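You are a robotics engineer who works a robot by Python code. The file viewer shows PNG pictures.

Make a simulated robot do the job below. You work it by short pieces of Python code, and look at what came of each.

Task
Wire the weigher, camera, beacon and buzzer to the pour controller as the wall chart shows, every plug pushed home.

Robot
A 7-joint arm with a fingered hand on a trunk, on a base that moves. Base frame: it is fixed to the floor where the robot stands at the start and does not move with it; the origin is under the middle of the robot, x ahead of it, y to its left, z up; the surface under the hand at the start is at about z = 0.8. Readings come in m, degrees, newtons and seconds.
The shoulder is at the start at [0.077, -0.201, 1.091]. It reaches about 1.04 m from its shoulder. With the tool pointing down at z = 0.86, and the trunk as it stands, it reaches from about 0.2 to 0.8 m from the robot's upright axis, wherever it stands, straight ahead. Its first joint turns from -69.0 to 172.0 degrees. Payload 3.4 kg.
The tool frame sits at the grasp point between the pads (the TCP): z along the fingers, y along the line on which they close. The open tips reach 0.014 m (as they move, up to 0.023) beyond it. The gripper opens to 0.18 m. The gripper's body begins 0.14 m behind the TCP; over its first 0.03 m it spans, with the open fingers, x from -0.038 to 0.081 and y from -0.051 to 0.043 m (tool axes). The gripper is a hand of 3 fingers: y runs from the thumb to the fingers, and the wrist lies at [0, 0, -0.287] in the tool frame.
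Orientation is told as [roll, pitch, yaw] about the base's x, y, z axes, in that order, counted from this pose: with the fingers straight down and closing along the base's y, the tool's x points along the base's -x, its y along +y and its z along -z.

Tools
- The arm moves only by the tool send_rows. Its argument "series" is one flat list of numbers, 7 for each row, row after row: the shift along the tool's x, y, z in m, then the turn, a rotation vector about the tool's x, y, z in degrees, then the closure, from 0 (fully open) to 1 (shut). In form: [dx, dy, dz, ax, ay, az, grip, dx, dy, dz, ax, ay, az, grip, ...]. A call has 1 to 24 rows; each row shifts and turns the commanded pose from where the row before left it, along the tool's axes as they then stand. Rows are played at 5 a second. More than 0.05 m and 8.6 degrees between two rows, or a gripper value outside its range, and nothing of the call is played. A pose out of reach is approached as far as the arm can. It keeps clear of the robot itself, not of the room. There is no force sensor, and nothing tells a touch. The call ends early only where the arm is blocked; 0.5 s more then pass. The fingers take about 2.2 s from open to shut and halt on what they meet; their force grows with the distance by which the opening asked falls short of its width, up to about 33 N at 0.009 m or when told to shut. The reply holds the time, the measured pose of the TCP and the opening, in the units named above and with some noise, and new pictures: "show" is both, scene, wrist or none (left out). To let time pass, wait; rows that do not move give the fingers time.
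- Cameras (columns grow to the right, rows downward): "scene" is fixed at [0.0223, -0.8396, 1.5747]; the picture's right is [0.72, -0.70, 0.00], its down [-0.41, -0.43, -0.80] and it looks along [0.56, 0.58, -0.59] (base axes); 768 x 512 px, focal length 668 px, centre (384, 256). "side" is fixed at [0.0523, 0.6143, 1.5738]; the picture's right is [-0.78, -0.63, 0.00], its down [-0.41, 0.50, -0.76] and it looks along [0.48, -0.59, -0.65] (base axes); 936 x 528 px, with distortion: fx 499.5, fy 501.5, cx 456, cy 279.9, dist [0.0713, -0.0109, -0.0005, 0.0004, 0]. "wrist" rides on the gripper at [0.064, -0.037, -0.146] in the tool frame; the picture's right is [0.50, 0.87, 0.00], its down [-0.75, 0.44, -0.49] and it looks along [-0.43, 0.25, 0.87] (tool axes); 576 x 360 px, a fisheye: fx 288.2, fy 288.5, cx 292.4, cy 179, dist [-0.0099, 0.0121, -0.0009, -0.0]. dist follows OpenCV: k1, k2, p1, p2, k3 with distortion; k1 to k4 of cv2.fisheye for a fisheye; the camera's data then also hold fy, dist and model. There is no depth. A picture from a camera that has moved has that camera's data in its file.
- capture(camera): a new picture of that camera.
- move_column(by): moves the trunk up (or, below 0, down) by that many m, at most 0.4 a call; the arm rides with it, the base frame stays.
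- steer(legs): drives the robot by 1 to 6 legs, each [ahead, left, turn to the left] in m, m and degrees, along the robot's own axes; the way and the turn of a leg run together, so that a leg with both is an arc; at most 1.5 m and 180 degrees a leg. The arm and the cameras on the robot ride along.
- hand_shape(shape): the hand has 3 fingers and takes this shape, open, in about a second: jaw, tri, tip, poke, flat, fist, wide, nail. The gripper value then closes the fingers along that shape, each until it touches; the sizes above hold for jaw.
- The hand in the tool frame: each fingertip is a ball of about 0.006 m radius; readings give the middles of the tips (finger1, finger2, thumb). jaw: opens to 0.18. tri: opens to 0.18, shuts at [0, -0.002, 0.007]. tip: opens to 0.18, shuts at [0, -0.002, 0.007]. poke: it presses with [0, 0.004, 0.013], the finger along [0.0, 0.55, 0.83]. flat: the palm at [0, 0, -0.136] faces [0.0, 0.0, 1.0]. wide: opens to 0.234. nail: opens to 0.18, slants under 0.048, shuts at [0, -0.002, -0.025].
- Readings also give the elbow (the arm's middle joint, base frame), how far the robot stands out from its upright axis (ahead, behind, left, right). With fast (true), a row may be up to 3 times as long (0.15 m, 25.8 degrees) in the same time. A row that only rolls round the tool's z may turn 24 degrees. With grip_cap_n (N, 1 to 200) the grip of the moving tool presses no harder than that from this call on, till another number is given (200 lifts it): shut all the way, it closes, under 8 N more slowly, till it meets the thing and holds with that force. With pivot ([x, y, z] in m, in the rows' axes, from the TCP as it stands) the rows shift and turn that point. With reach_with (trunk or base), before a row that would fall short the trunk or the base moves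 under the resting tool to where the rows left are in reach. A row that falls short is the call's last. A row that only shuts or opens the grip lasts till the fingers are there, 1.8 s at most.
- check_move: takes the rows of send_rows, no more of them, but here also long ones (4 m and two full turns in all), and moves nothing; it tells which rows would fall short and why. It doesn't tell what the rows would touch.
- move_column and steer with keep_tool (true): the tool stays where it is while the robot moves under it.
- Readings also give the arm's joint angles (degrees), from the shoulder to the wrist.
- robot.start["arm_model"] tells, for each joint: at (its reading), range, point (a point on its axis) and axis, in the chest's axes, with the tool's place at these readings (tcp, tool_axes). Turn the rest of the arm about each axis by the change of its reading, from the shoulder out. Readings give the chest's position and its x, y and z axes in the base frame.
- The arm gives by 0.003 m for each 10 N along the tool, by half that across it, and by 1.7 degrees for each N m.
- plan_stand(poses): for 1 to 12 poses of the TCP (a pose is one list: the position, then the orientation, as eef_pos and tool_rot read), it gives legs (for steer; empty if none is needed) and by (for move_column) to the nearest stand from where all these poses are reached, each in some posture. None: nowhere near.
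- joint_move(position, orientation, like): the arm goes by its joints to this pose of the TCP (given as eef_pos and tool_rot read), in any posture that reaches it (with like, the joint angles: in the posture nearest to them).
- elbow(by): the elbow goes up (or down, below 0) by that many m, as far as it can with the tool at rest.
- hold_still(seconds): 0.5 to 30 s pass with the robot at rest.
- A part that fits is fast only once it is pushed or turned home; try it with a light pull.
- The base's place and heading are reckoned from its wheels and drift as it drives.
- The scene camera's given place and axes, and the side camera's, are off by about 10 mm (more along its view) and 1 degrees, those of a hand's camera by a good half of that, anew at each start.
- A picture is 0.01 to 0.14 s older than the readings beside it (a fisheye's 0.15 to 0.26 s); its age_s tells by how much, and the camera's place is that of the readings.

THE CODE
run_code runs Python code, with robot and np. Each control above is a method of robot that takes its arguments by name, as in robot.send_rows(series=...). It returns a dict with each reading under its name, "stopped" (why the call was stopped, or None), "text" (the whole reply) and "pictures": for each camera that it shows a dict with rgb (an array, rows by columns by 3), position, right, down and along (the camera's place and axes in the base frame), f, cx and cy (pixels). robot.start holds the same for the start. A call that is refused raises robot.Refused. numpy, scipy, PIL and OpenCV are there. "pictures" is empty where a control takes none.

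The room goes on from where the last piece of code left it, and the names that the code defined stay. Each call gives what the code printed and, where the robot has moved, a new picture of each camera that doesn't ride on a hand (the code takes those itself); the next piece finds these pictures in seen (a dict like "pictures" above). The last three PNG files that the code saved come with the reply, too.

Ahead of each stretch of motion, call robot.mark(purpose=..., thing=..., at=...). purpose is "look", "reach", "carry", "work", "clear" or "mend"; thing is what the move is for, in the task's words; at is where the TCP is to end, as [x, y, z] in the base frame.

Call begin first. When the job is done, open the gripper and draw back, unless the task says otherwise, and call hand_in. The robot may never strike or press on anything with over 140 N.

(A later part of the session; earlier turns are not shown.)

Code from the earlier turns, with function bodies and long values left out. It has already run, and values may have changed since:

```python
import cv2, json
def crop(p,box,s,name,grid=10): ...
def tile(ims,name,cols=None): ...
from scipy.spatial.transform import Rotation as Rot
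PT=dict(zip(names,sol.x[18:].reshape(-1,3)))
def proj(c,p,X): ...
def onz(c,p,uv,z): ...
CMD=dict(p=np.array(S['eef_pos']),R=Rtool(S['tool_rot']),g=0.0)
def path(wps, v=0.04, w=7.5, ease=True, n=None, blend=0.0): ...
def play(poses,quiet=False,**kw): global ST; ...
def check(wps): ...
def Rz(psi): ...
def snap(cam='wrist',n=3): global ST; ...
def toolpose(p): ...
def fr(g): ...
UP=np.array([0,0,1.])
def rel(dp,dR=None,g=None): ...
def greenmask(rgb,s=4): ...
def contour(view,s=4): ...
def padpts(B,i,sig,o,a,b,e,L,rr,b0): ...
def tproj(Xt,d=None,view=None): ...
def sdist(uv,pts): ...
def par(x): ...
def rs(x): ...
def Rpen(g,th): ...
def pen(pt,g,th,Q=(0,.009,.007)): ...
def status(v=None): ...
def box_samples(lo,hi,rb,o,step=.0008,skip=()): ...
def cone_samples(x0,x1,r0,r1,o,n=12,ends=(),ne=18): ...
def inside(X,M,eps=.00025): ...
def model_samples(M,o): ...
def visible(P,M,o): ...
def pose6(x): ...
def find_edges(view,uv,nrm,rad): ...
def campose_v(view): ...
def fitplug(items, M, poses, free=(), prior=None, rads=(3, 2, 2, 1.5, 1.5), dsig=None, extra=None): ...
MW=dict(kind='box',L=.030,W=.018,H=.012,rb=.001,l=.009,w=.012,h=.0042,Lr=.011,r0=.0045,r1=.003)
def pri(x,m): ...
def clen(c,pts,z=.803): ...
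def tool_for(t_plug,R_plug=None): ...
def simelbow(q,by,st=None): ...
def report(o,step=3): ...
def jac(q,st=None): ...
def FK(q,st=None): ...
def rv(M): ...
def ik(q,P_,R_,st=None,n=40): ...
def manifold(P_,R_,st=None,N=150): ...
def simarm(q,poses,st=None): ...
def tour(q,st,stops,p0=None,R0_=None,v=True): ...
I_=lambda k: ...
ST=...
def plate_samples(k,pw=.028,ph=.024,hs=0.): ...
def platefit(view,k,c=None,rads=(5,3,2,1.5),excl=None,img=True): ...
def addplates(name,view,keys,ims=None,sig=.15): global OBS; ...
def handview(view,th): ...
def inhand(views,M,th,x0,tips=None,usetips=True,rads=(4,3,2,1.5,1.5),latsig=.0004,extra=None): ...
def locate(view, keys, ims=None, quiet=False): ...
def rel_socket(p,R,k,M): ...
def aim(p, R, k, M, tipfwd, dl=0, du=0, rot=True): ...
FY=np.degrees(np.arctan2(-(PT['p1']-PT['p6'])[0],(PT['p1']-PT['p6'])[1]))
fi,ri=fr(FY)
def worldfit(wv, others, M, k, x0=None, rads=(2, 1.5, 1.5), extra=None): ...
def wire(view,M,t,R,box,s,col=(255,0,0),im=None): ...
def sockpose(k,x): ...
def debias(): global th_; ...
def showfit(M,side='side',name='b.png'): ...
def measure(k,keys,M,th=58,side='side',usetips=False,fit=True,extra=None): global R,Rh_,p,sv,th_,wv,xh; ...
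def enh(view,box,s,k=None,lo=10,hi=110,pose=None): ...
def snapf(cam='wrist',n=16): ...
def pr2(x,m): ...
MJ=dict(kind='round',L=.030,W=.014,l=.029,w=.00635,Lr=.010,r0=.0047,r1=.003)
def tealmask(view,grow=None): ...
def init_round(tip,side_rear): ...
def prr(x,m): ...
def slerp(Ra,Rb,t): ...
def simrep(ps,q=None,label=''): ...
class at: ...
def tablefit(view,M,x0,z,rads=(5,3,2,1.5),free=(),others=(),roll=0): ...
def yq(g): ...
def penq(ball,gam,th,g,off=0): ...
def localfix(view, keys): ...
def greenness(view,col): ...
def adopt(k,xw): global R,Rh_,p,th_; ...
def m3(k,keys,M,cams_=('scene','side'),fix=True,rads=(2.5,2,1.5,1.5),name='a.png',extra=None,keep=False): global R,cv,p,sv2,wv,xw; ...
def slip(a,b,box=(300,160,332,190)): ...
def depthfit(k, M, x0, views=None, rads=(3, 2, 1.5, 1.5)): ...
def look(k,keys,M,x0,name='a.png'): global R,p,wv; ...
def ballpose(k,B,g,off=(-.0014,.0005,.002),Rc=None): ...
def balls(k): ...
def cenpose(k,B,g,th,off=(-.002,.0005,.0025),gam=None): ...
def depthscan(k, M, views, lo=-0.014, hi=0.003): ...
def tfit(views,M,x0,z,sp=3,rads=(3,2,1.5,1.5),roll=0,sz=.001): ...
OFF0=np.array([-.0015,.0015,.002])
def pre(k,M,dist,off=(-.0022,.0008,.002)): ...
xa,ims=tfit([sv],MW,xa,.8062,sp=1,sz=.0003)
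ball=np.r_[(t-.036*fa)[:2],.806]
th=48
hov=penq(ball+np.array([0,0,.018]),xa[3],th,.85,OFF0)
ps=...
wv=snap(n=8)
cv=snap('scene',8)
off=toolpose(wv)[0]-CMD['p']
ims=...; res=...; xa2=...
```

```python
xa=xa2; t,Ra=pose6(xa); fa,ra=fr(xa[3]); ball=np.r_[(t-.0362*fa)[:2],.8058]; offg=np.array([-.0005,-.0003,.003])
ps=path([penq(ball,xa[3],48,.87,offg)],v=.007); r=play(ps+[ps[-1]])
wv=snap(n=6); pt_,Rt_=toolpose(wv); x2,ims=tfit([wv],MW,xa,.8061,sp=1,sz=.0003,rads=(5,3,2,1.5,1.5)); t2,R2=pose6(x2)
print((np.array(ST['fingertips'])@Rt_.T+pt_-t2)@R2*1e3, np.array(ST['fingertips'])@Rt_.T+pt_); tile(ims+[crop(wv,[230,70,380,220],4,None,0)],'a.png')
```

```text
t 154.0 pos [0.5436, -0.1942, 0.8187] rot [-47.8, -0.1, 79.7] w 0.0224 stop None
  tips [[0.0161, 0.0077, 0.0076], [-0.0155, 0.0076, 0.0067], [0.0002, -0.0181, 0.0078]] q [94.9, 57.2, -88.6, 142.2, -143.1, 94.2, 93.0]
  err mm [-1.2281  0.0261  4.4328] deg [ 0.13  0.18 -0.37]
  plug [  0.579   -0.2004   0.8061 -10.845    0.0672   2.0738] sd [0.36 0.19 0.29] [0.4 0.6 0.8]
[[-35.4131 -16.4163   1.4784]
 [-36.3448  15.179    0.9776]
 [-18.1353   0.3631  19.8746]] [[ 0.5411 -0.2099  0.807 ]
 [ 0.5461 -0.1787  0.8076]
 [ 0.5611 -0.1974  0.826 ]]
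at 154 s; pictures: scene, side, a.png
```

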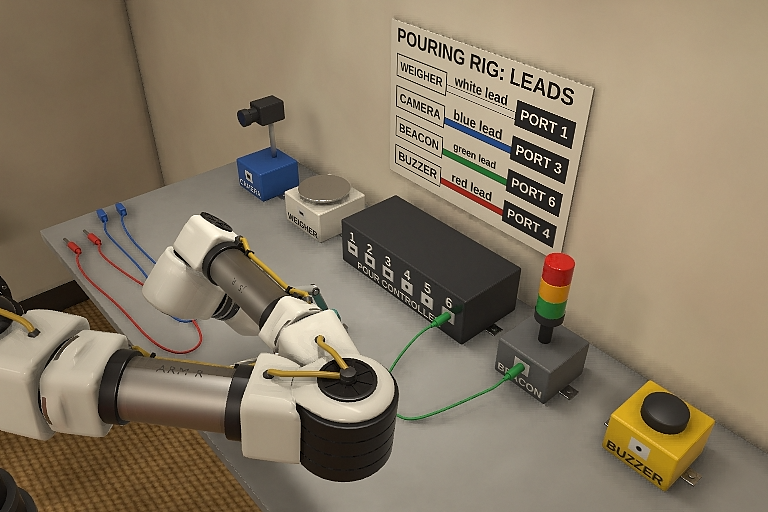

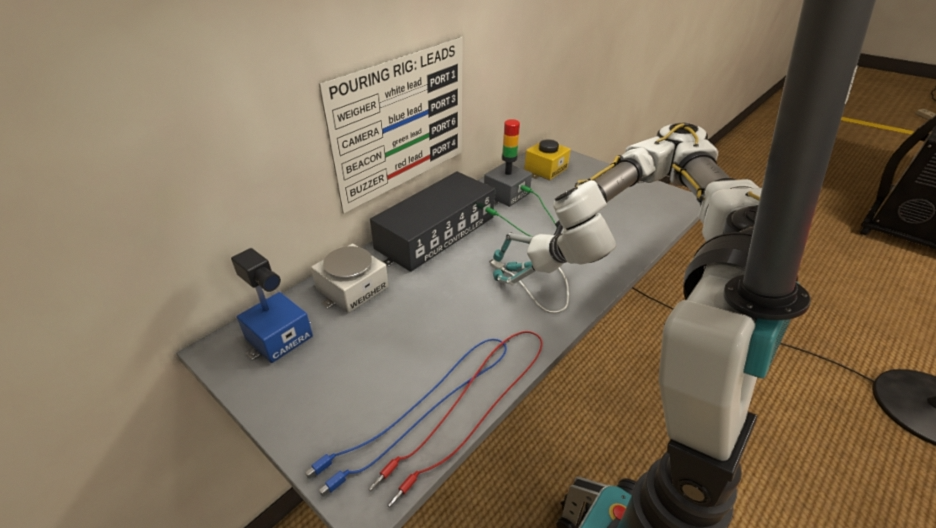

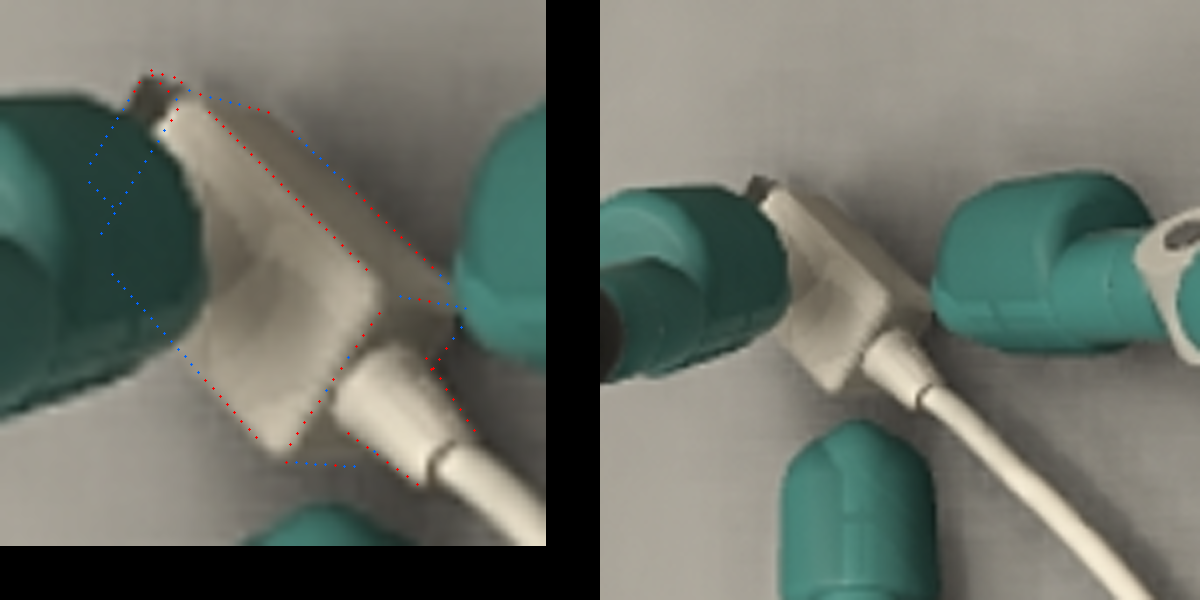

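```python
b_=ball-.0005*ra
ps=[penq(b_+dz*UP,xa[3],48,g,offg) for g,dz in [(.90,0),(.93,0),(.965,0),(.965,0),(.965,0),(.965,0)]]
r=play(ps,grip_cap_n=7)
wv=snap(n=6); pt_,Rt_=toolpose(wv); x2,ims=tfit([wv],MW,xa,.8061,sp=5,sz=.001,rads=(5,3,2,1.5,1.5)); t2,R2=pose6(x2)
print((np.array(ST['fingertips'])@Rt_.T+pt_-t2)@R2*1e3, np.array(ST['fingertips'])@Rt_.T+pt_); tile(ims+[crop(wv,[230,70,380,220],4,None,0)],'a.png')
```

```text
t 155.4 pos [0.5411, -0.1924, 0.8148] rot [-47.9, 0.0, 79.8] w 0.0119 stop None
  tips [[0.008, 0.0026, 0.0057], [-0.007, 0.0013, 0.0051], [-0.0001, -0.0075, 0.0055]] q [94.3, 56.7, -88.8, 142.6, -143.9, 94.7, 93.7]
  err mm [-0.646   0.7791  4.1051] deg [ 0.02  0.1  -0.27]
  plug [  0.5793  -0.1988   0.8061 -13.0956   0.7707  -0.1483] sd [1.23 0.37 1.  ] [2.  4.7 1.4]
[[-35.4061 -11.0433   2.895 ]
 [-35.7629   3.9544   4.3069]
 [-29.3115  -2.6424  10.6371]] [[ 0.5423 -0.2015  0.8095]
 [ 0.5454 -0.1868  0.8109]
 [ 0.5503 -0.1947  0.8171]]
at 155 s; pictures: scene, side, a.png
```

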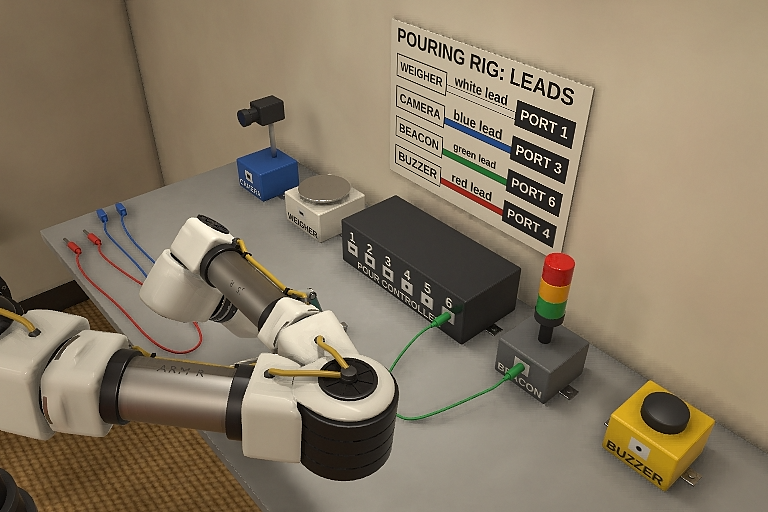

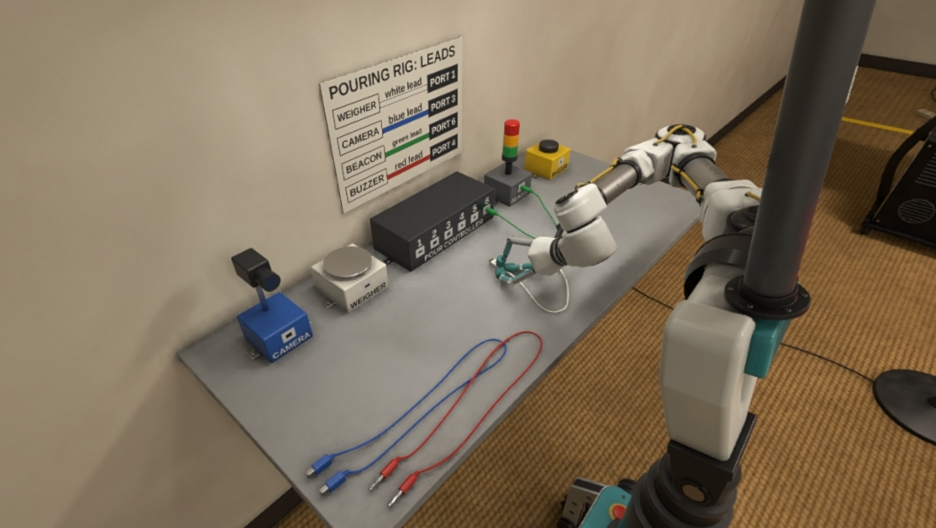

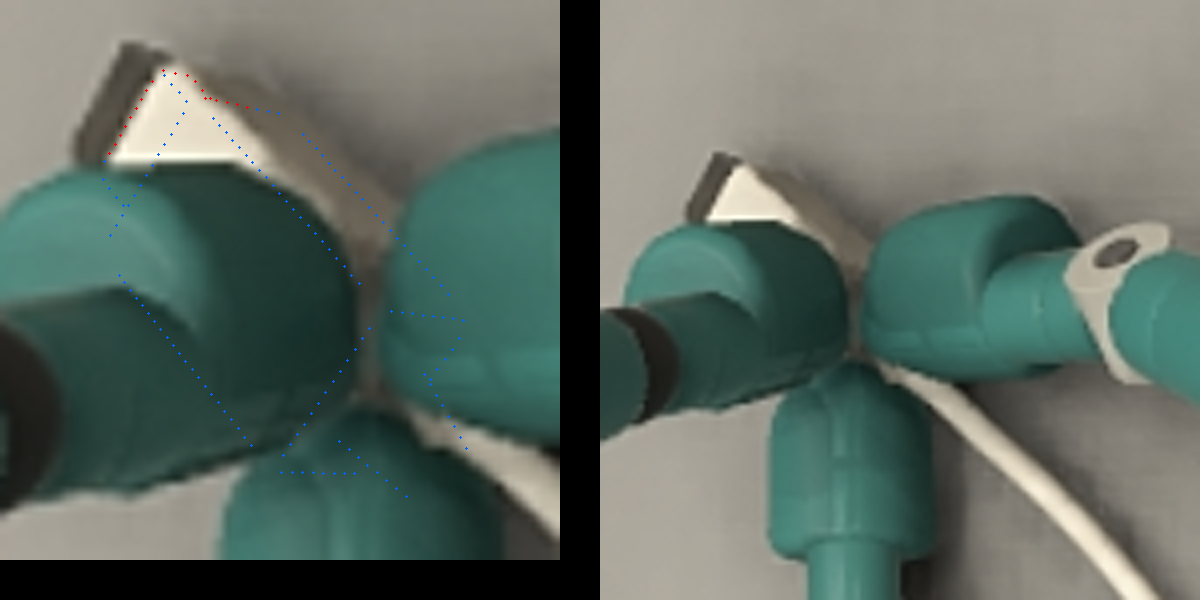

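```python
sv=snap('side',10); res=[]
for df,dz in ((.005,0),(.003,.002),(.004,.003)):
    x0=xa.copy(); x0[:3]+=df*fa+dz*UP
    x2,ims=tfit([wv,sv],MW,x0,x0[2],sp=8,sz=.003,rads=(4,3,2,1.5,1.5)); t2,R2=pose6(x2); res+=ims
    print(((np.array(ST['fingertips'])@Rt_.T+pt_-t2)@R2*1e3).round(1).tolist())
tile(res,'a.png',2)
```

```text
plug [ 0.5811 -0.2009  0.809  -8.176  -0.4676  0.8845] sd [0.43 0.17 0.38] [0.7 1.1 1. ]
[[-38.3, -6.1, 0.9], [-37.3, 8.9, 2.1], [-31.3, 1.8, 8.4]]
  plug [ 0.581  -0.2009  0.8091 -8.1894 -0.5683  0.8227] sd [0.43 0.17 0.38] [0.7 1.1 1. ]
[[-38.2, -6.1, 0.9], [-37.3, 8.9, 2.1], [-31.2, 1.9, 8.4]]
  plug [ 0.581  -0.2009  0.8091 -8.1942 -0.5932  0.8068] sd [0.44 0.17 0.38] [0.7 1.1 1. ]
[[-38.2, -6.1, 0.9], [-37.2, 8.9, 2.1], [-31.2, 1.9, 8.3]]
at 155 s; pictures: a.png
```

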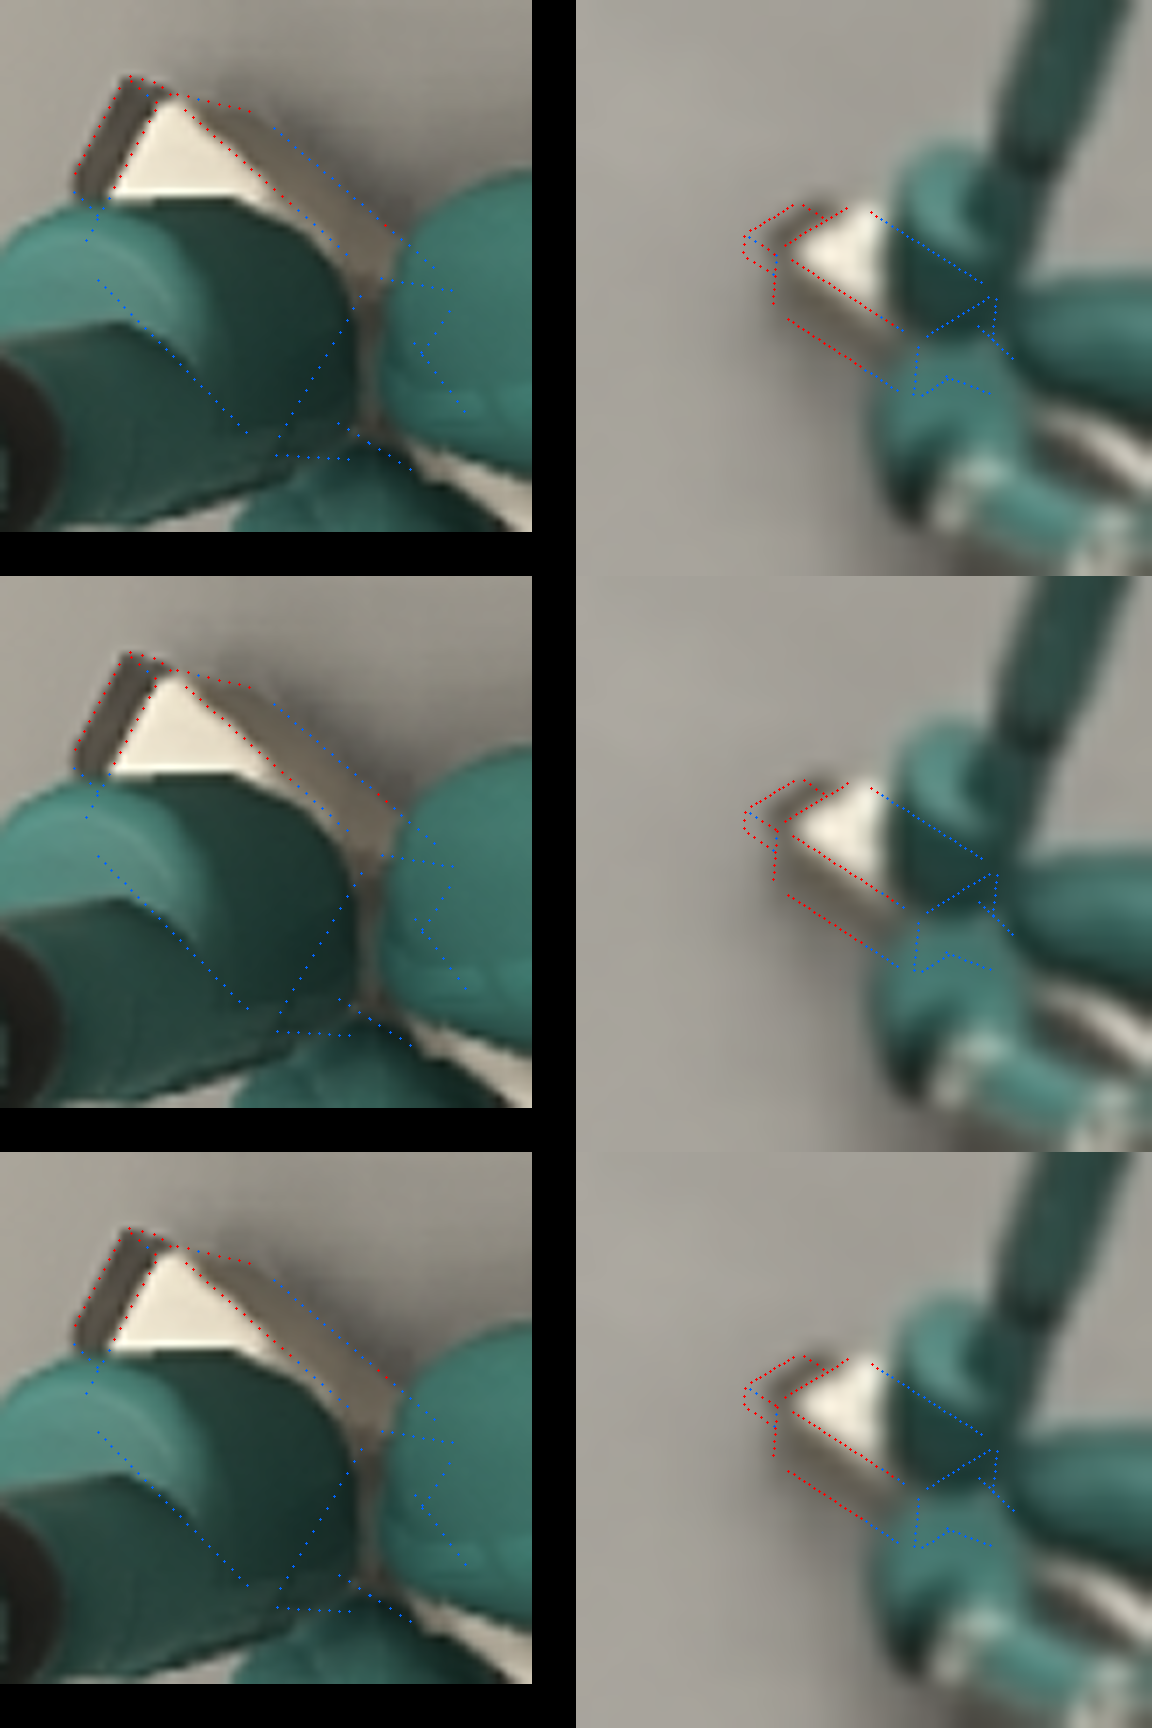

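```python
th_=Rt_.T@(t2-pt_); Rh_=Rt_.T@R2; wref=wv
robot.mark(purpose='carry',thing='white lead plug to the weigher',at=[float(x) for x in PT['pW']-.05*fi])
r=play(path([rel([.008,.006,.022])],v=.006))
wv=snap(n=6); sv=snap('side',8); pt_,Rt_=toolpose(wv)
def x_of(t,R_): return np.r_[t,Rot.from_matrix(R_).as_euler('ZYX',degrees=True)]
def freefit(views,M,x0,rads=(4,3,2,1.5,1.5)):
    P,_,sd,ims=fitplug([(v,0) for v in views],M,[x0],prior=lambda x,m:np.r_[x[5]/.1] if M['kind']!='box' else np.zeros(1),rads=rads); print('  plug',P[0].round(4),'sd',(sd[:3]*1e3).round(2),sd[3:6].round(1)); return P[0],ims
x2,ims=freefit([wv,sv],MW,x_of(pt_+Rt_@th_,Rt_@Rh_)); t2,R2=pose6(x2)
print(((np.array(ST['fingertips'])@Rt_.T+pt_-t2)@R2*1e3).round(1).tolist()); tile(ims+[crop(wv,[230,70,380,220],4,None,0)],'a.png')
```

```text
t 157.2 pos [0.5479, -0.1865, 0.8338] rot [-47.9, 0.1, 79.9] w 0.0062 stop None
  tips [[0.0089, 0.005, 0.0077], [-0.0091, 0.0048, 0.0071], [0.0001, -0.01, 0.0073]] q [96.2, 55.8, -86.5, 141.4, -140.2, 95.5, 92.3]
  err mm [-1.846   0.6791  1.1051] deg [-0.08  0.12 -0.17]
  plug [  0.571   -0.1954   0.8289   4.5349  33.1595 -18.3517] sd [0.62 0.22 0.64] [1.1 1.5 1.8]
[[-15.8, 4.4, -14.3], [-12.5, 20.2, -6.2], [-12.2, 5.2, 2.7]]
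at 157 s; pictures: scene, side, a.png
```

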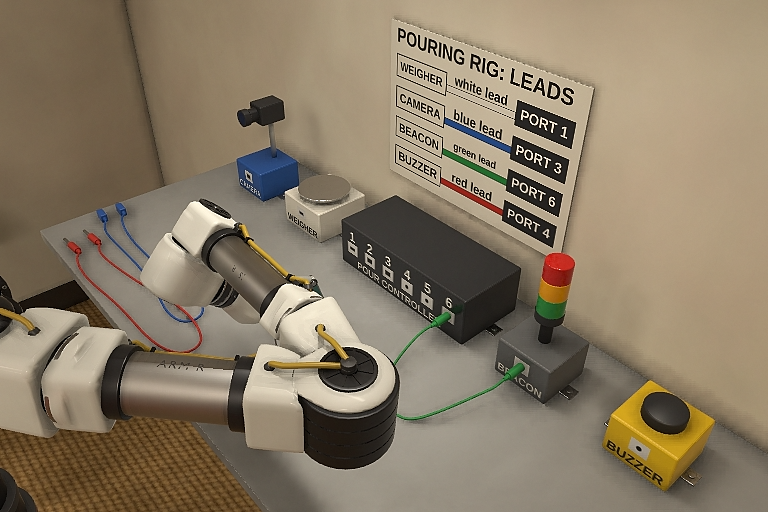

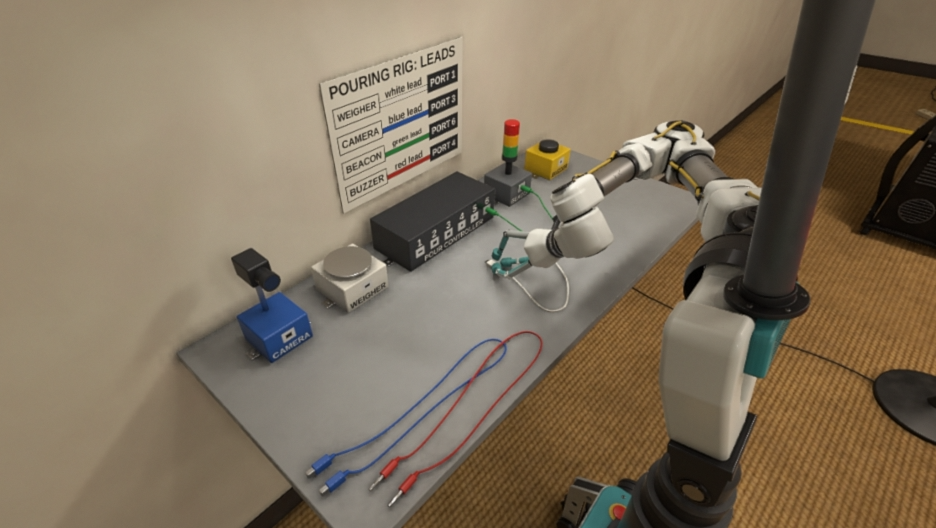

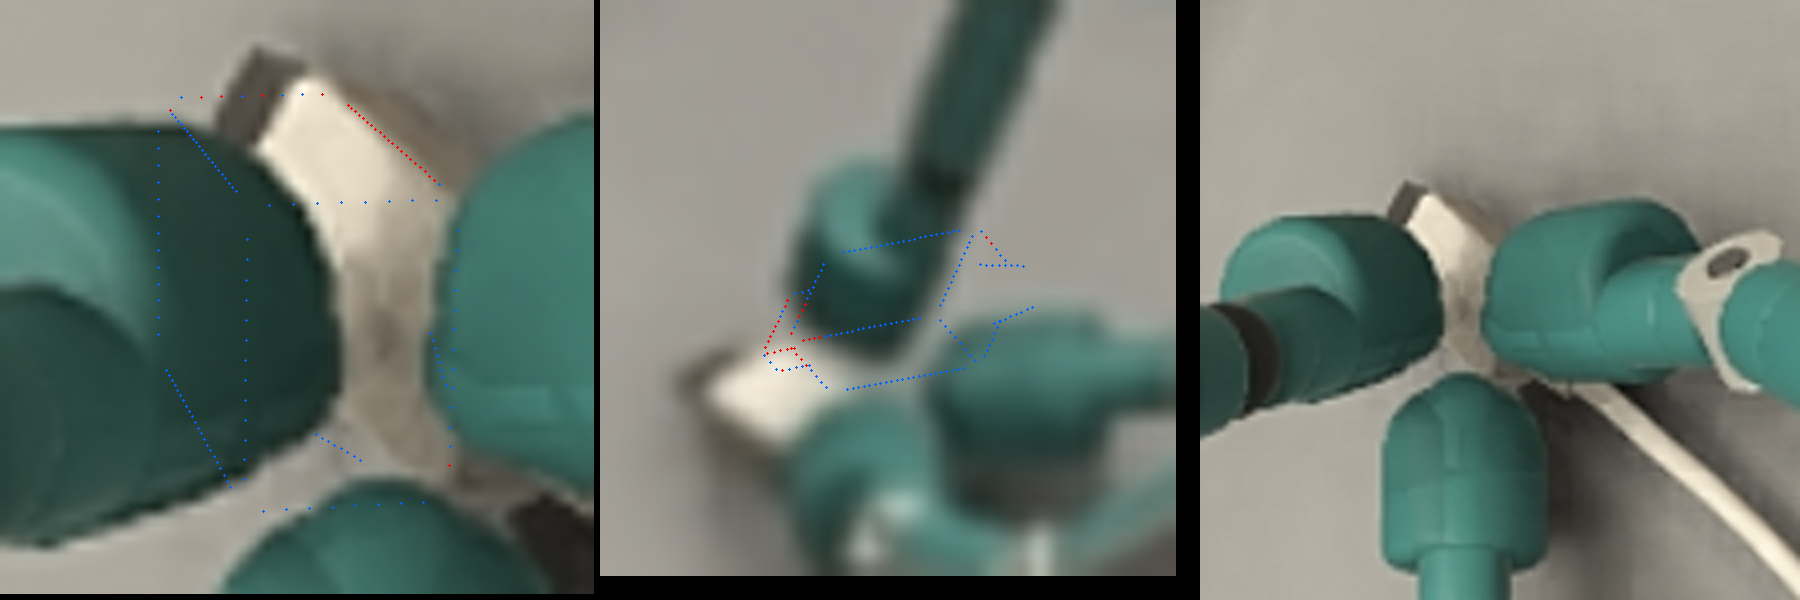

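```python
res=[]; tA=pt_+Rt_@th_
for d,pit in (([0,0,-.008],0),([0,0,-.012],8),([0,0,-.016],15),([-.003,-.003,-.022],0)):
    x0=x_of(tA+np.array(d),Rt_@Rh_); x0[4]+=pit
    x2,ims=freefit([wv,sv],MW,x0,rads=(6,4,3,2,1.5)); t2,R2=pose6(x2); res+=ims
    print(((np.array(ST['fingertips'])@Rt_.T+pt_-t2)@R2*1e3).round(1).tolist())
tile([cv2.resize(i,(400,400)) for i in res],'a.png',4)
```

```text
plug [ 0.5787 -0.1923  0.8137  3.0163 29.7666 26.7371] sd [1.21 1.1  0.7 ] [1.7 2.4 8.5]
[[-31.0, -5.3, -2.7], [-28.0, 11.5, -8.5], [-26.7, 7.4, 8.4]]
  plug [ 0.5821 -0.1929  0.8119  3.4455 31.5955 23.5438] sd [0.68 0.21 0.56] [1.  1.3 1.2]
[[-34.7, -4.7, -4.5], [-31.6, 12.4, -9.2], [-30.8, 7.3, 7.4]]
  plug [ 0.5824 -0.1929  0.8125  2.76   29.2284 21.667 ] sd [0.59 0.3  0.52] [1.1 1.4 2.3]
[[-34.8, -4.6, -3.8], [-31.9, 12.6, -8.2], [-30.4, 7.1, 8.3]]
  plug [  0.5836  -0.2019   0.8072 -38.198   20.1968 -27.9195] sd [0.47 0.74 0.62] [1.8 0.9 2.3]
[[-33.8, -18.5, -2.4], [-42.2, -3.4, 2.7], [-33.5, -13.3, 14.1]]
at 157 s; pictures: a.png
```

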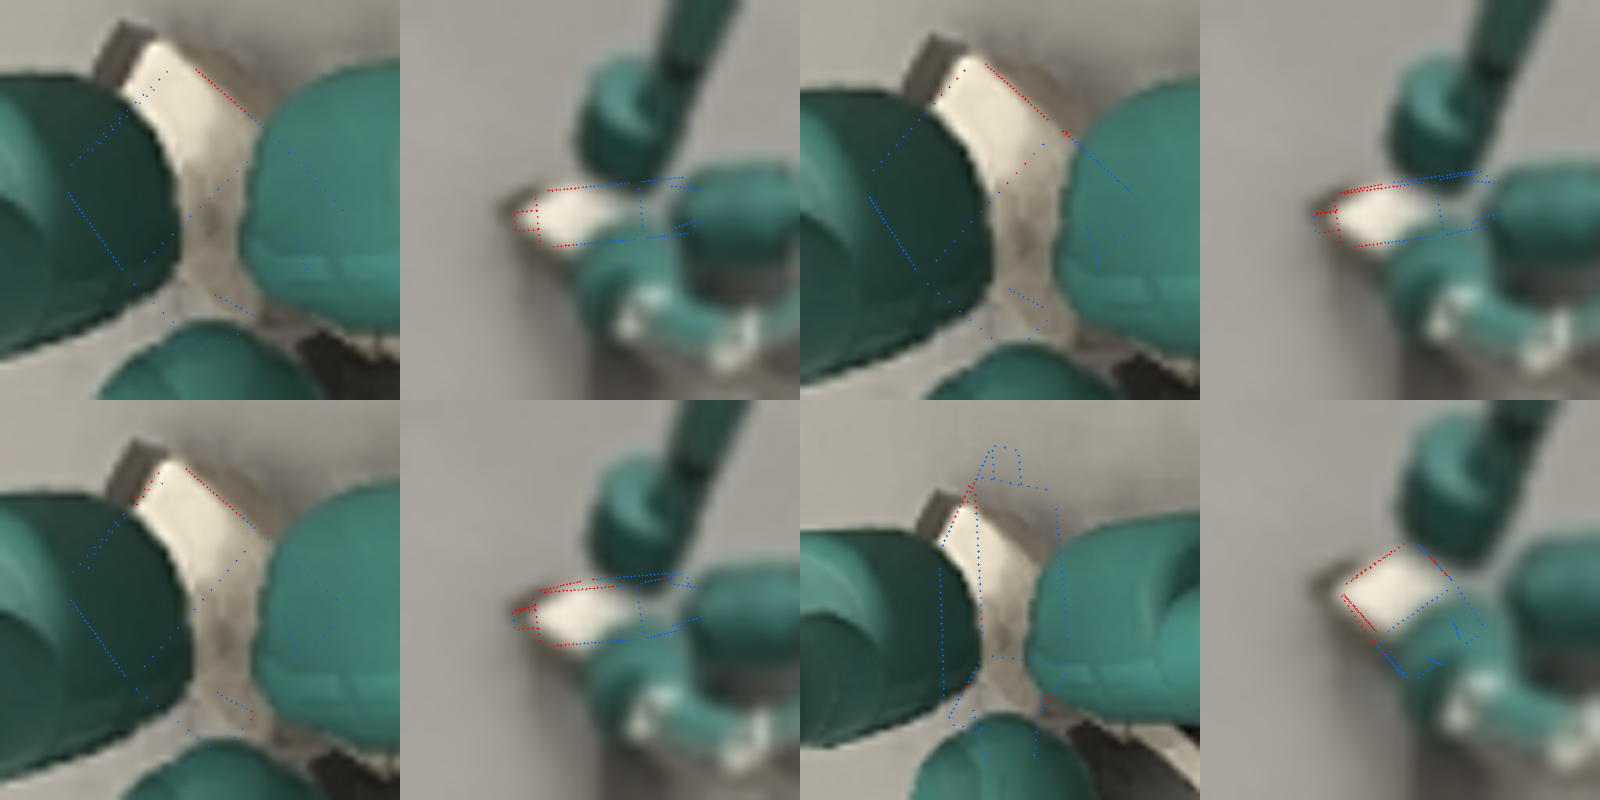

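```python
u=proj('side',sv,pt_)[0].astype(int); print(u)
tile([crop(wv,[255,100,355,200],9,None,10),crop(sv,[u[0]-30,u[1]-25,u[0]+30,u[1]+35],15,None,5)],'a.png')
```

```text
[499 261]
at 157 s; pictures: a.png
```

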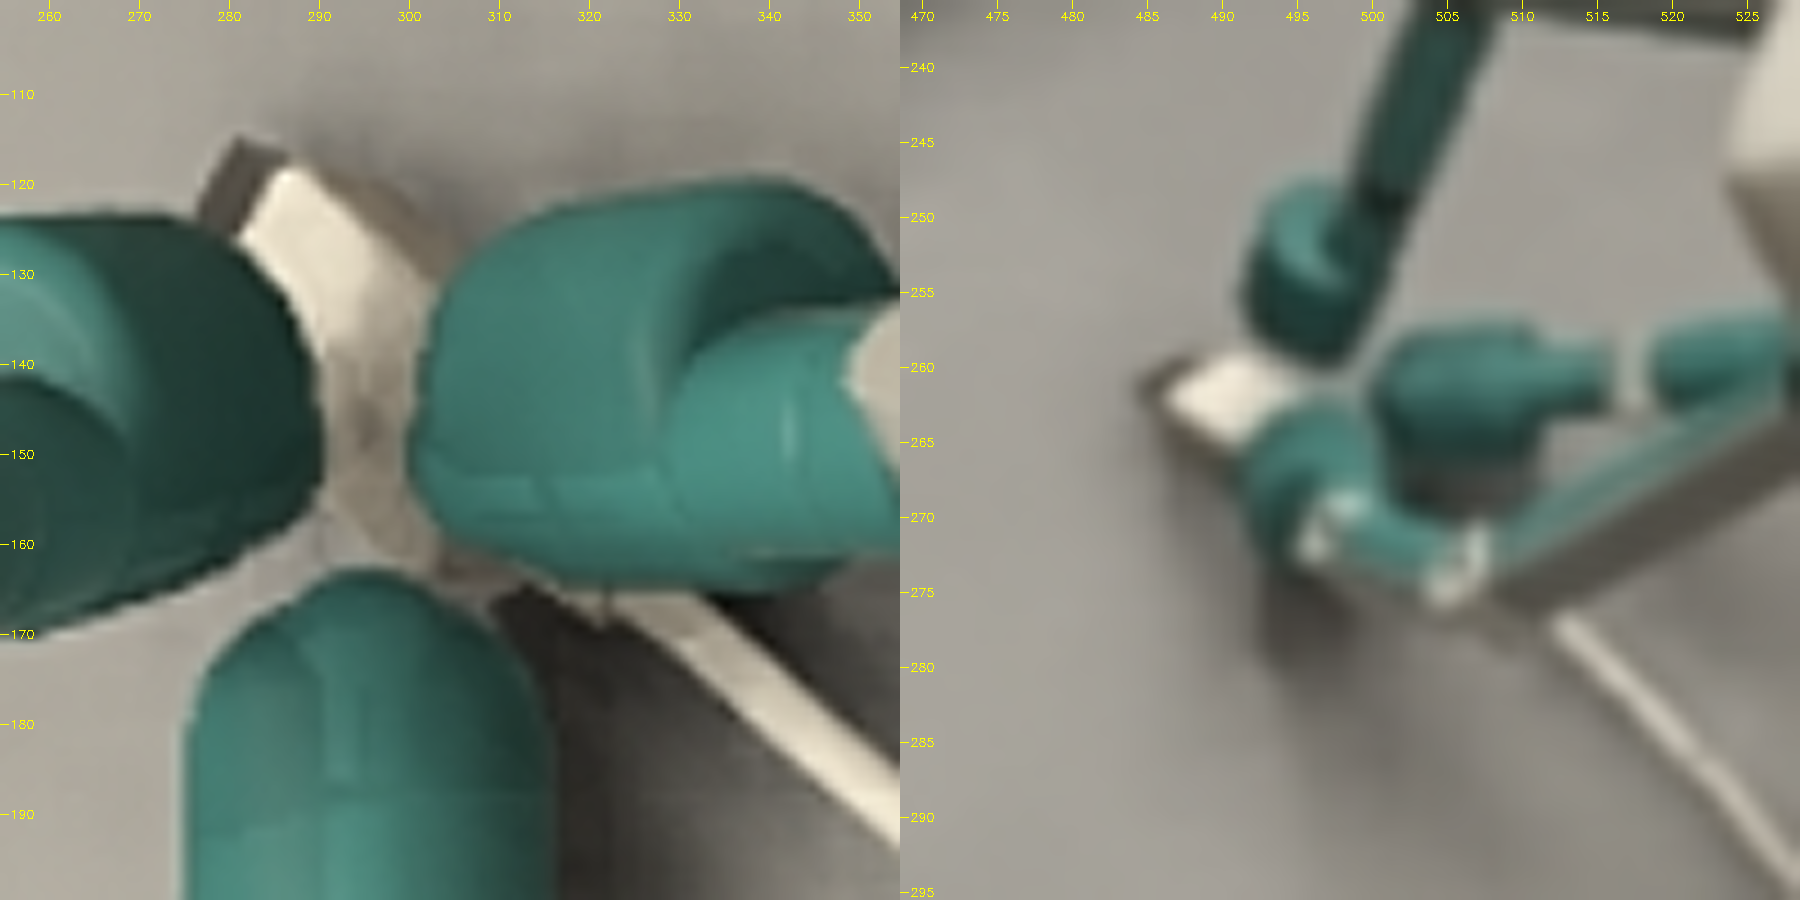

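```python
c=onz('wrist',wv,np.array([286.5,118.]),.812); print(c); fa,ra=fr(-7)
x0=np.r_[(c-.009*ra)[:2],.8061,-7,0,0]
xa,ims=tfit([wv,sv],MW,x0,.8061,sp=1,sz=.0003,rads=(4,3,2,1.5,1.5)); xa1,ims1=tfit([wv],MW,xa,.8061,sp=1,sz=.0003); tile(ims+ims1,'a.png')
t,Ra=pose6(xa); fa,ra=fr(xa[3]); ball=np.r_[(t-.032*fa)[:2],.8058]
ps=path([penq(ball+.008*UP,xa[3],56,.85,offg),penq(ball,xa[3],56,.85,offg)],v=.007,w=3); q=simrep(ps)
with at(ps[-1]):
    p3=path([(np.array([.585,-.17,.845]),Rpen(-6,56),.97),(np.array([.63,.04,.865]),Rpen(FY,56),.97),(PT['pW']-.035*fi+.008*UP,Rpen(FY,57),.97)],v=.03,blend=1); simrep(p3,q,'  carry')
```

```text
[ 0.5863 -0.2024  0.812 ]
  plug [ 0.5877 -0.1945  0.8066 -7.751   1.2579  0.1847] sd [0.26 0.17 0.23] [0.7 0.6 1. ]
  plug [ 0.5883 -0.1943  0.8061 -8.2809  0.6068  0.7011] sd [0.32 0.19 0.29] [0.7 0.7 1. ]
 6 rows end [ 117.   49. -120.  144. -153.   88.  112.] elb [ 0.35 -0.47  1.14] low 1.06 marg [52. 72. 27.  0. 11. 21. 60.] err 0.0 dq 29.0
  carry 14 rows end [ 112.    9. -104.  103. -139.   86.  105.] elb [ 0.46 -0.23  1.15] low 1.15 marg [51. 32. 28.  1. 12. 23. 61.] err 0.0 dq 5.0
at 157 s; pictures: a.png
```

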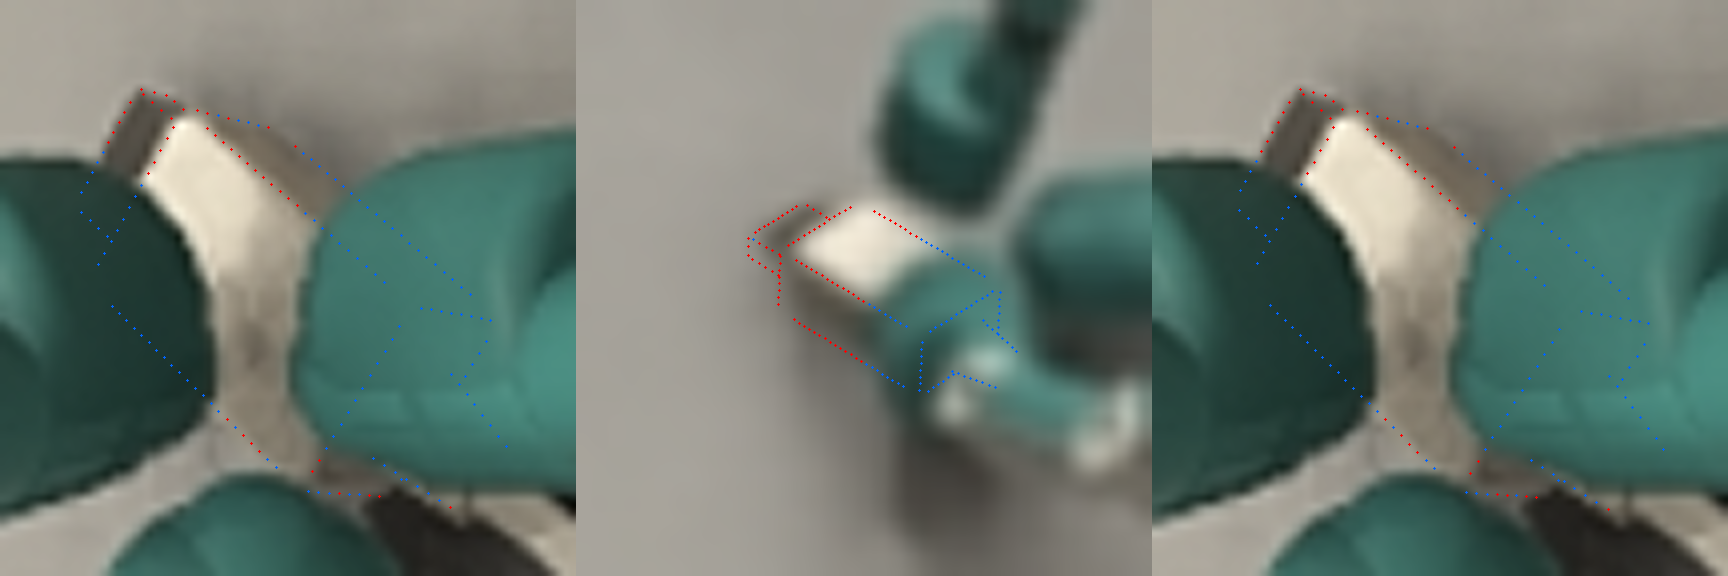

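```python
xa=np.array([.588,-.1944,.8061,-8,0,0]); t,Ra=pose6(xa); fa,ra=fr(xa[3]); ball=np.r_[(t-.032*fa)[:2],.8058]
for th in (52,53,54,55):
    ps=path([penq(ball+.012*UP,xa[3],th-2,.85,offg),penq(ball,xa[3],th,.85,offg)],v=.007,w=3); q=simrep(ps,label=str(th))
    with at(ps[-1]):
        p3=path([penq(ball,xa[3],th,.94,offg),(np.array([.58,-.175,.84]),Rpen(-6,th-1),.97),(np.array([.63,.04,.865]),Rpen(FY,56),.97),(PT['pW']-.035*fi+.008*UP,Rpen(FY,57),.97)],v=.02,blend=0); simrep(p3,q,'  carry')
```

```text
52 6 rows end [  93.   58.  -90.  142. -150.   91.   92.] elb [ 0.31 -0.51  1.05] low 1.05 marg [74. 80. 57.  2. 14. 22. 80.] err 0.0 dq 2.0
  carry 19 rows end [  95.   14.  -87.  105. -152.   96.   90.] elb [ 0.46 -0.26  1.05] low 1.05 marg [74. 37. 57.  2. 12. 12. 78.] err 0.0 dq 4.0
53 6 rows end [  93.   58.  -91.  143. -152.   92.   93.] elb [ 0.31 -0.51  1.05] low 1.05 marg [74. 80. 56.  1. 12. 22. 79.] err 0.0 dq 3.0
  carry 19 rows end [  95.   14.  -87.  105. -152.   96.   90.] elb [ 0.46 -0.26  1.05] low 1.05 marg [74. 37. 56.  1. 12. 12. 78.] err 0.0 dq 4.0
54 6 rows end [  92.   58.  -91.  143. -154.   92.   93.] elb [ 0.31 -0.51  1.05] low 1.05 marg [74. 80. 56.  1. 10. 21. 79.] err 0.0 dq 4.0
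  carry 19 rows end [  95.   14.  -86.  105. -153.   96.   90.] elb [ 0.46 -0.26  1.05] low 1.05 marg [74. 37. 56.  1. 10. 12. 79.] err 0.0 dq 4.0
55 6 rows end [  92.   58.  -91.  144. -155.   93.   94.] elb [ 0.31 -0.51  1.05] low 1.05 marg [74. 80. 56.  0.  9. 21. 78.] err 0.0 dq 4.0
  carry 19 rows end [  95.   14.  -86.  105. -153.   96.   90.] elb [ 0.46 -0.26  1.05] low 1.05 marg [75. 37. 55.  0.  8. 12. 78.] err 0.0 dq 4.0
at 157 s; pictures: none, as the robot has not moved
```

```python
robot.mark(purpose='mend',thing='white lead plug: grip it again',at=[float(x) for x in penq(ball,xa[3],54,.94,offg)[0]])
offg=np.array([-.001,0,.0028])
ps=path([penq(ball+.014*UP,xa[3],51,.84,offg),penq(ball,xa[3],54,.84,offg)],v=.007,w=3); ps=[(a,b,.84) for a,b,c in ps]; r=play(ps+[ps[-1]])
wv=snap(n=6); pt_,Rt_=toolpose(wv); x2,ims=tfit([wv],MW,xa,.8061,sp=1,sz=.0003,rads=(4,3,2,1.5,1.5)); t2,R2=pose6(x2)
print((np.array(ST['fingertips'])@Rt_.T+pt_-t2)@R2*1e3, np.array(ST['fingertips'])@Rt_.T+pt_); tile(ims+[crop(wv,[230,70,380,220],4,None,0)],'a.png')
```

```text
t 159.0 pos [0.5572, -0.1895, 0.818] rot [-53.8, -0.1, 81.8] w 0.0275 stop None
  tips [[0.018, 0.0091, 0.007], [-0.0178, 0.0094, 0.0073], [0.0005, -0.0207, 0.0074]] q [93.2, 56.9, -91.2, 143.5, -152.6, 93.5, 93.7]
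  err mm [-1.3626  0.6223  2.2025] deg [ 0.13  0.18 -0.2 ]
  plug [ 0.5893 -0.1927  0.8062 -9.6794 -0.2703  0.3287] sd [0.33 0.17 0.28] [0.4 0.4 0.8]
[[-30.9123 -19.7971   2.4736]
 [-31.6976  15.9916   1.8616]
 [-13.293   -1.7473  26.1002]] [[ 0.5555 -0.2071  0.8084]
 [ 0.5607 -0.1717  0.808 ]
 [ 0.5757 -0.1924  0.8322]]
at 159 s; pictures: scene, side, a.png
```

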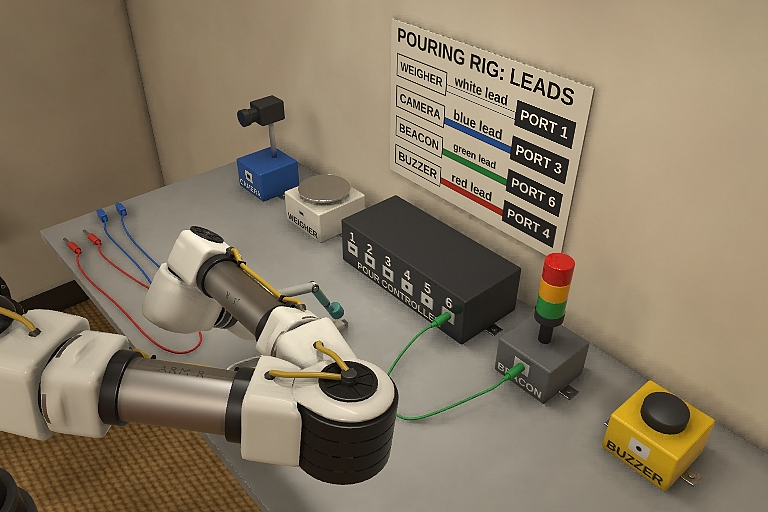

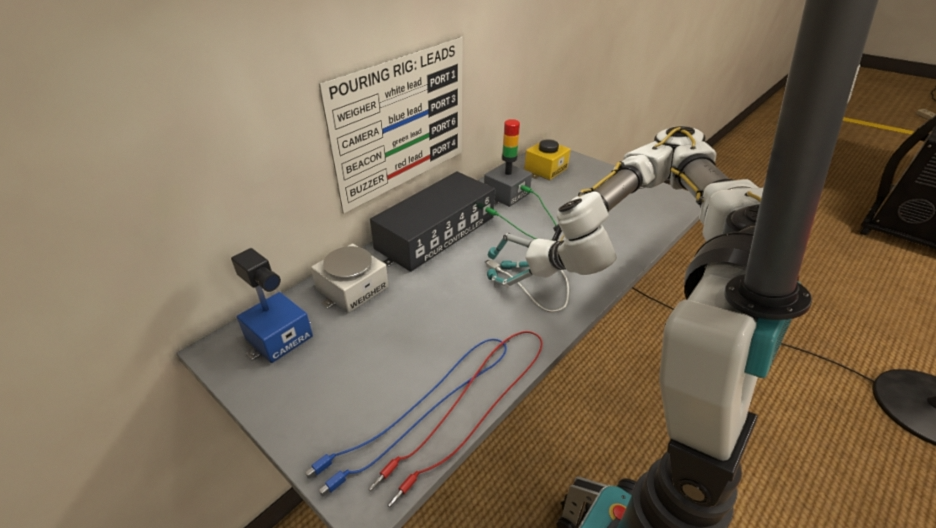

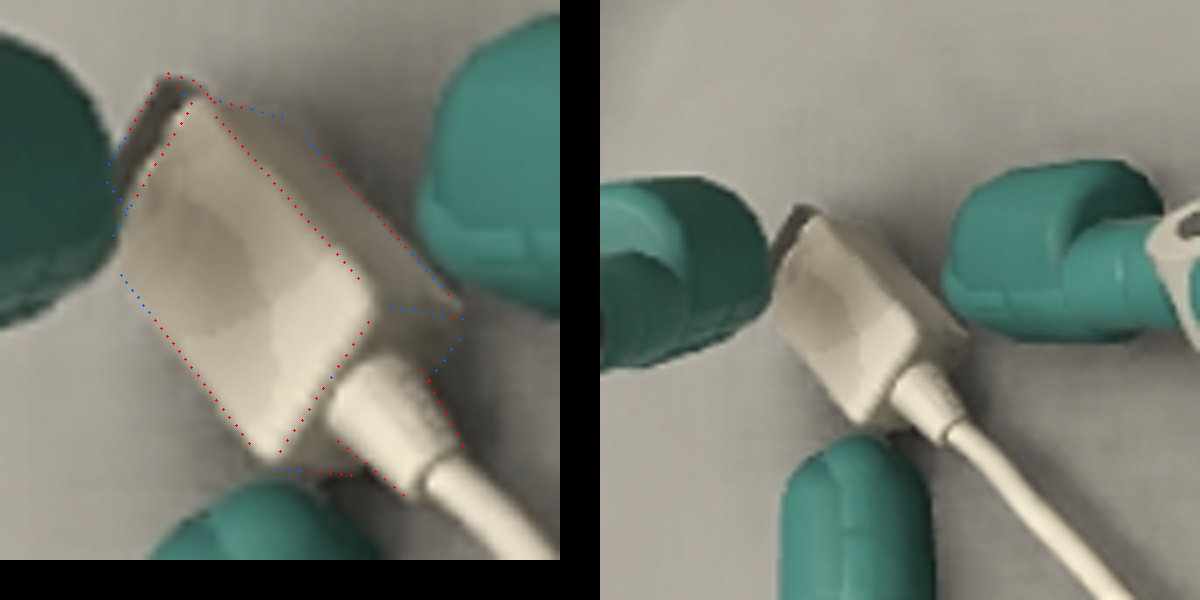

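```python
sv=snap('side',10); tpw=np.array(ST['fingertips'])@Rt_.T+pt_
for z in (.8061,.8071,.8081):
    x2,ims=tfit([wv],MW,xa,z,sp=1,sz=.0001); t2,R2=pose6(x2); print(((tpw-t2)@R2*1e3).round(1).tolist())
x2,ims=tfit([wv],MW,xa,.807,sp=1,sz=.01); t2,R2=pose6(x2); print(((tpw-t2)@R2*1e3).round(1).tolist())
x2,ims=tfit([wv,sv],MW,xa,.807,sp=1,sz=.01); t2,R2=pose6(x2); print(((tpw-t2)@R2*1e3).round(1).tolist()); tile(ims,'a.png')
```

```text
plug [ 0.5894 -0.1927  0.8061 -9.7115 -0.2952  0.3594] sd [0.2  0.15 0.1 ] [0.4 0.4 0.8]
[[-31.0, -19.9, 2.6], [-31.8, 15.9, 2.0], [-13.4, -1.8, 26.2]]
  plug [ 0.5884 -0.193   0.8071 -9.3789 -0.0319  0.339 ] sd [0.21 0.14 0.1 ] [0.4 0.4 0.8]
[[-30.2, -19.2, 1.5], [-30.8, 16.6, 0.8], [-12.6, -1.3, 25.2]]
  plug [ 0.5874 -0.1933  0.8081 -8.9918  0.1982  0.3911] sd [0.22 0.14 0.1 ] [0.4 0.4 0.7]
[[-29.4, -18.6, 0.4], [-29.7, 17.2, -0.3], [-11.7, -0.7, 24.1]]
  plug [ 0.5882 -0.193   0.8073 -9.2616  0.023   0.3133] sd [0.79 0.27 0.77] [0.5 0.5 0.8]
[[-30.1, -19.1, 1.2], [-30.6, 16.7, 0.6], [-12.4, -1.2, 25.0]]
  plug [ 0.5862 -0.1935  0.809  -8.3625  0.8745 -0.2639] sd [0.25 0.14 0.25] [0.3 0.3 0.7]
[[-28.4, -17.9, -1.1], [-28.3, 17.9, -1.3], [-10.8, -0.5, 23.1]]
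at 159 s; pictures: a.png
```

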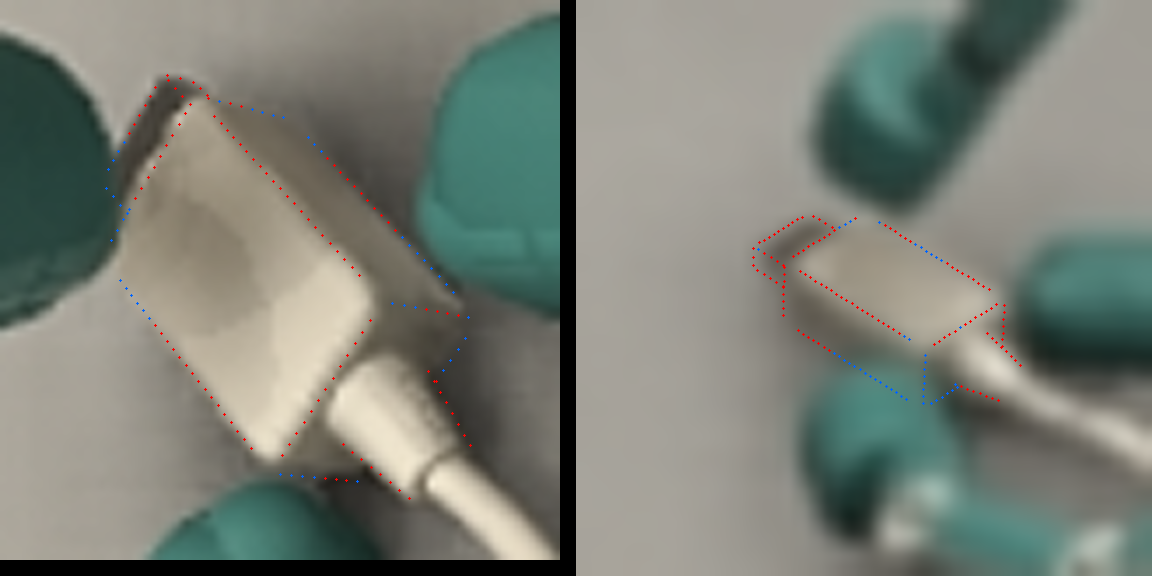

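```python
b_=ball-.002*fa-.0006*ra
ps=[penq(b_+dz*UP,-8.5,54,g,offg) for g,dz in [(.84,.0005),(.87,0),(.90,0),(.935,.0007),(.935,.0007),(.935,.0007),(.935,.0007)]]
r=play(ps,grip_cap_n=7)
wv=snap(n=6); sv=snap('side',8); pt_,Rt_=toolpose(wv); x0=x2.copy()
x2,ims=tfit([wv,sv],MW,x0,.809,sp=8,sz=.003,rads=(4,3,2,1.5,1.5)); t2,R2=pose6(x2)
print(((np.array(ST['fingertips'])@Rt_.T+pt_-t2)@R2*1e3).round(1).tolist()); tile(ims+[crop(wv,[230,70,380,220],4,None,0)],'a.png')
```

```text
t 161.0 pos [0.553, -0.1871, 0.8166] rot [-54.0, 0.3, 81.3] w 0.0111 stop None
  tips [[0.0112, 0.0061, 0.0073], [-0.0111, 0.006, 0.0082], [0.0007, -0.0126, 0.0082]] q [92.5, 55.9, -91.4, 144.0, -153.7, 95.2, 94.6]
  err mm [-0.8695  1.7431  3.9915] deg [-0.3   0.04 -0.2 ]
  plug [  0.5857  -0.1944   0.8086 -13.116   -6.7479  -0.4502] sd [0.54 0.21 0.37] [0.8 1.3 1.1]
[[-28.9, -11.8, 0.9], [-29.9, 10.5, 0.6], [-16.5, -0.5, 14.2]]
at 161 s; pictures: scene, side, a.png
```

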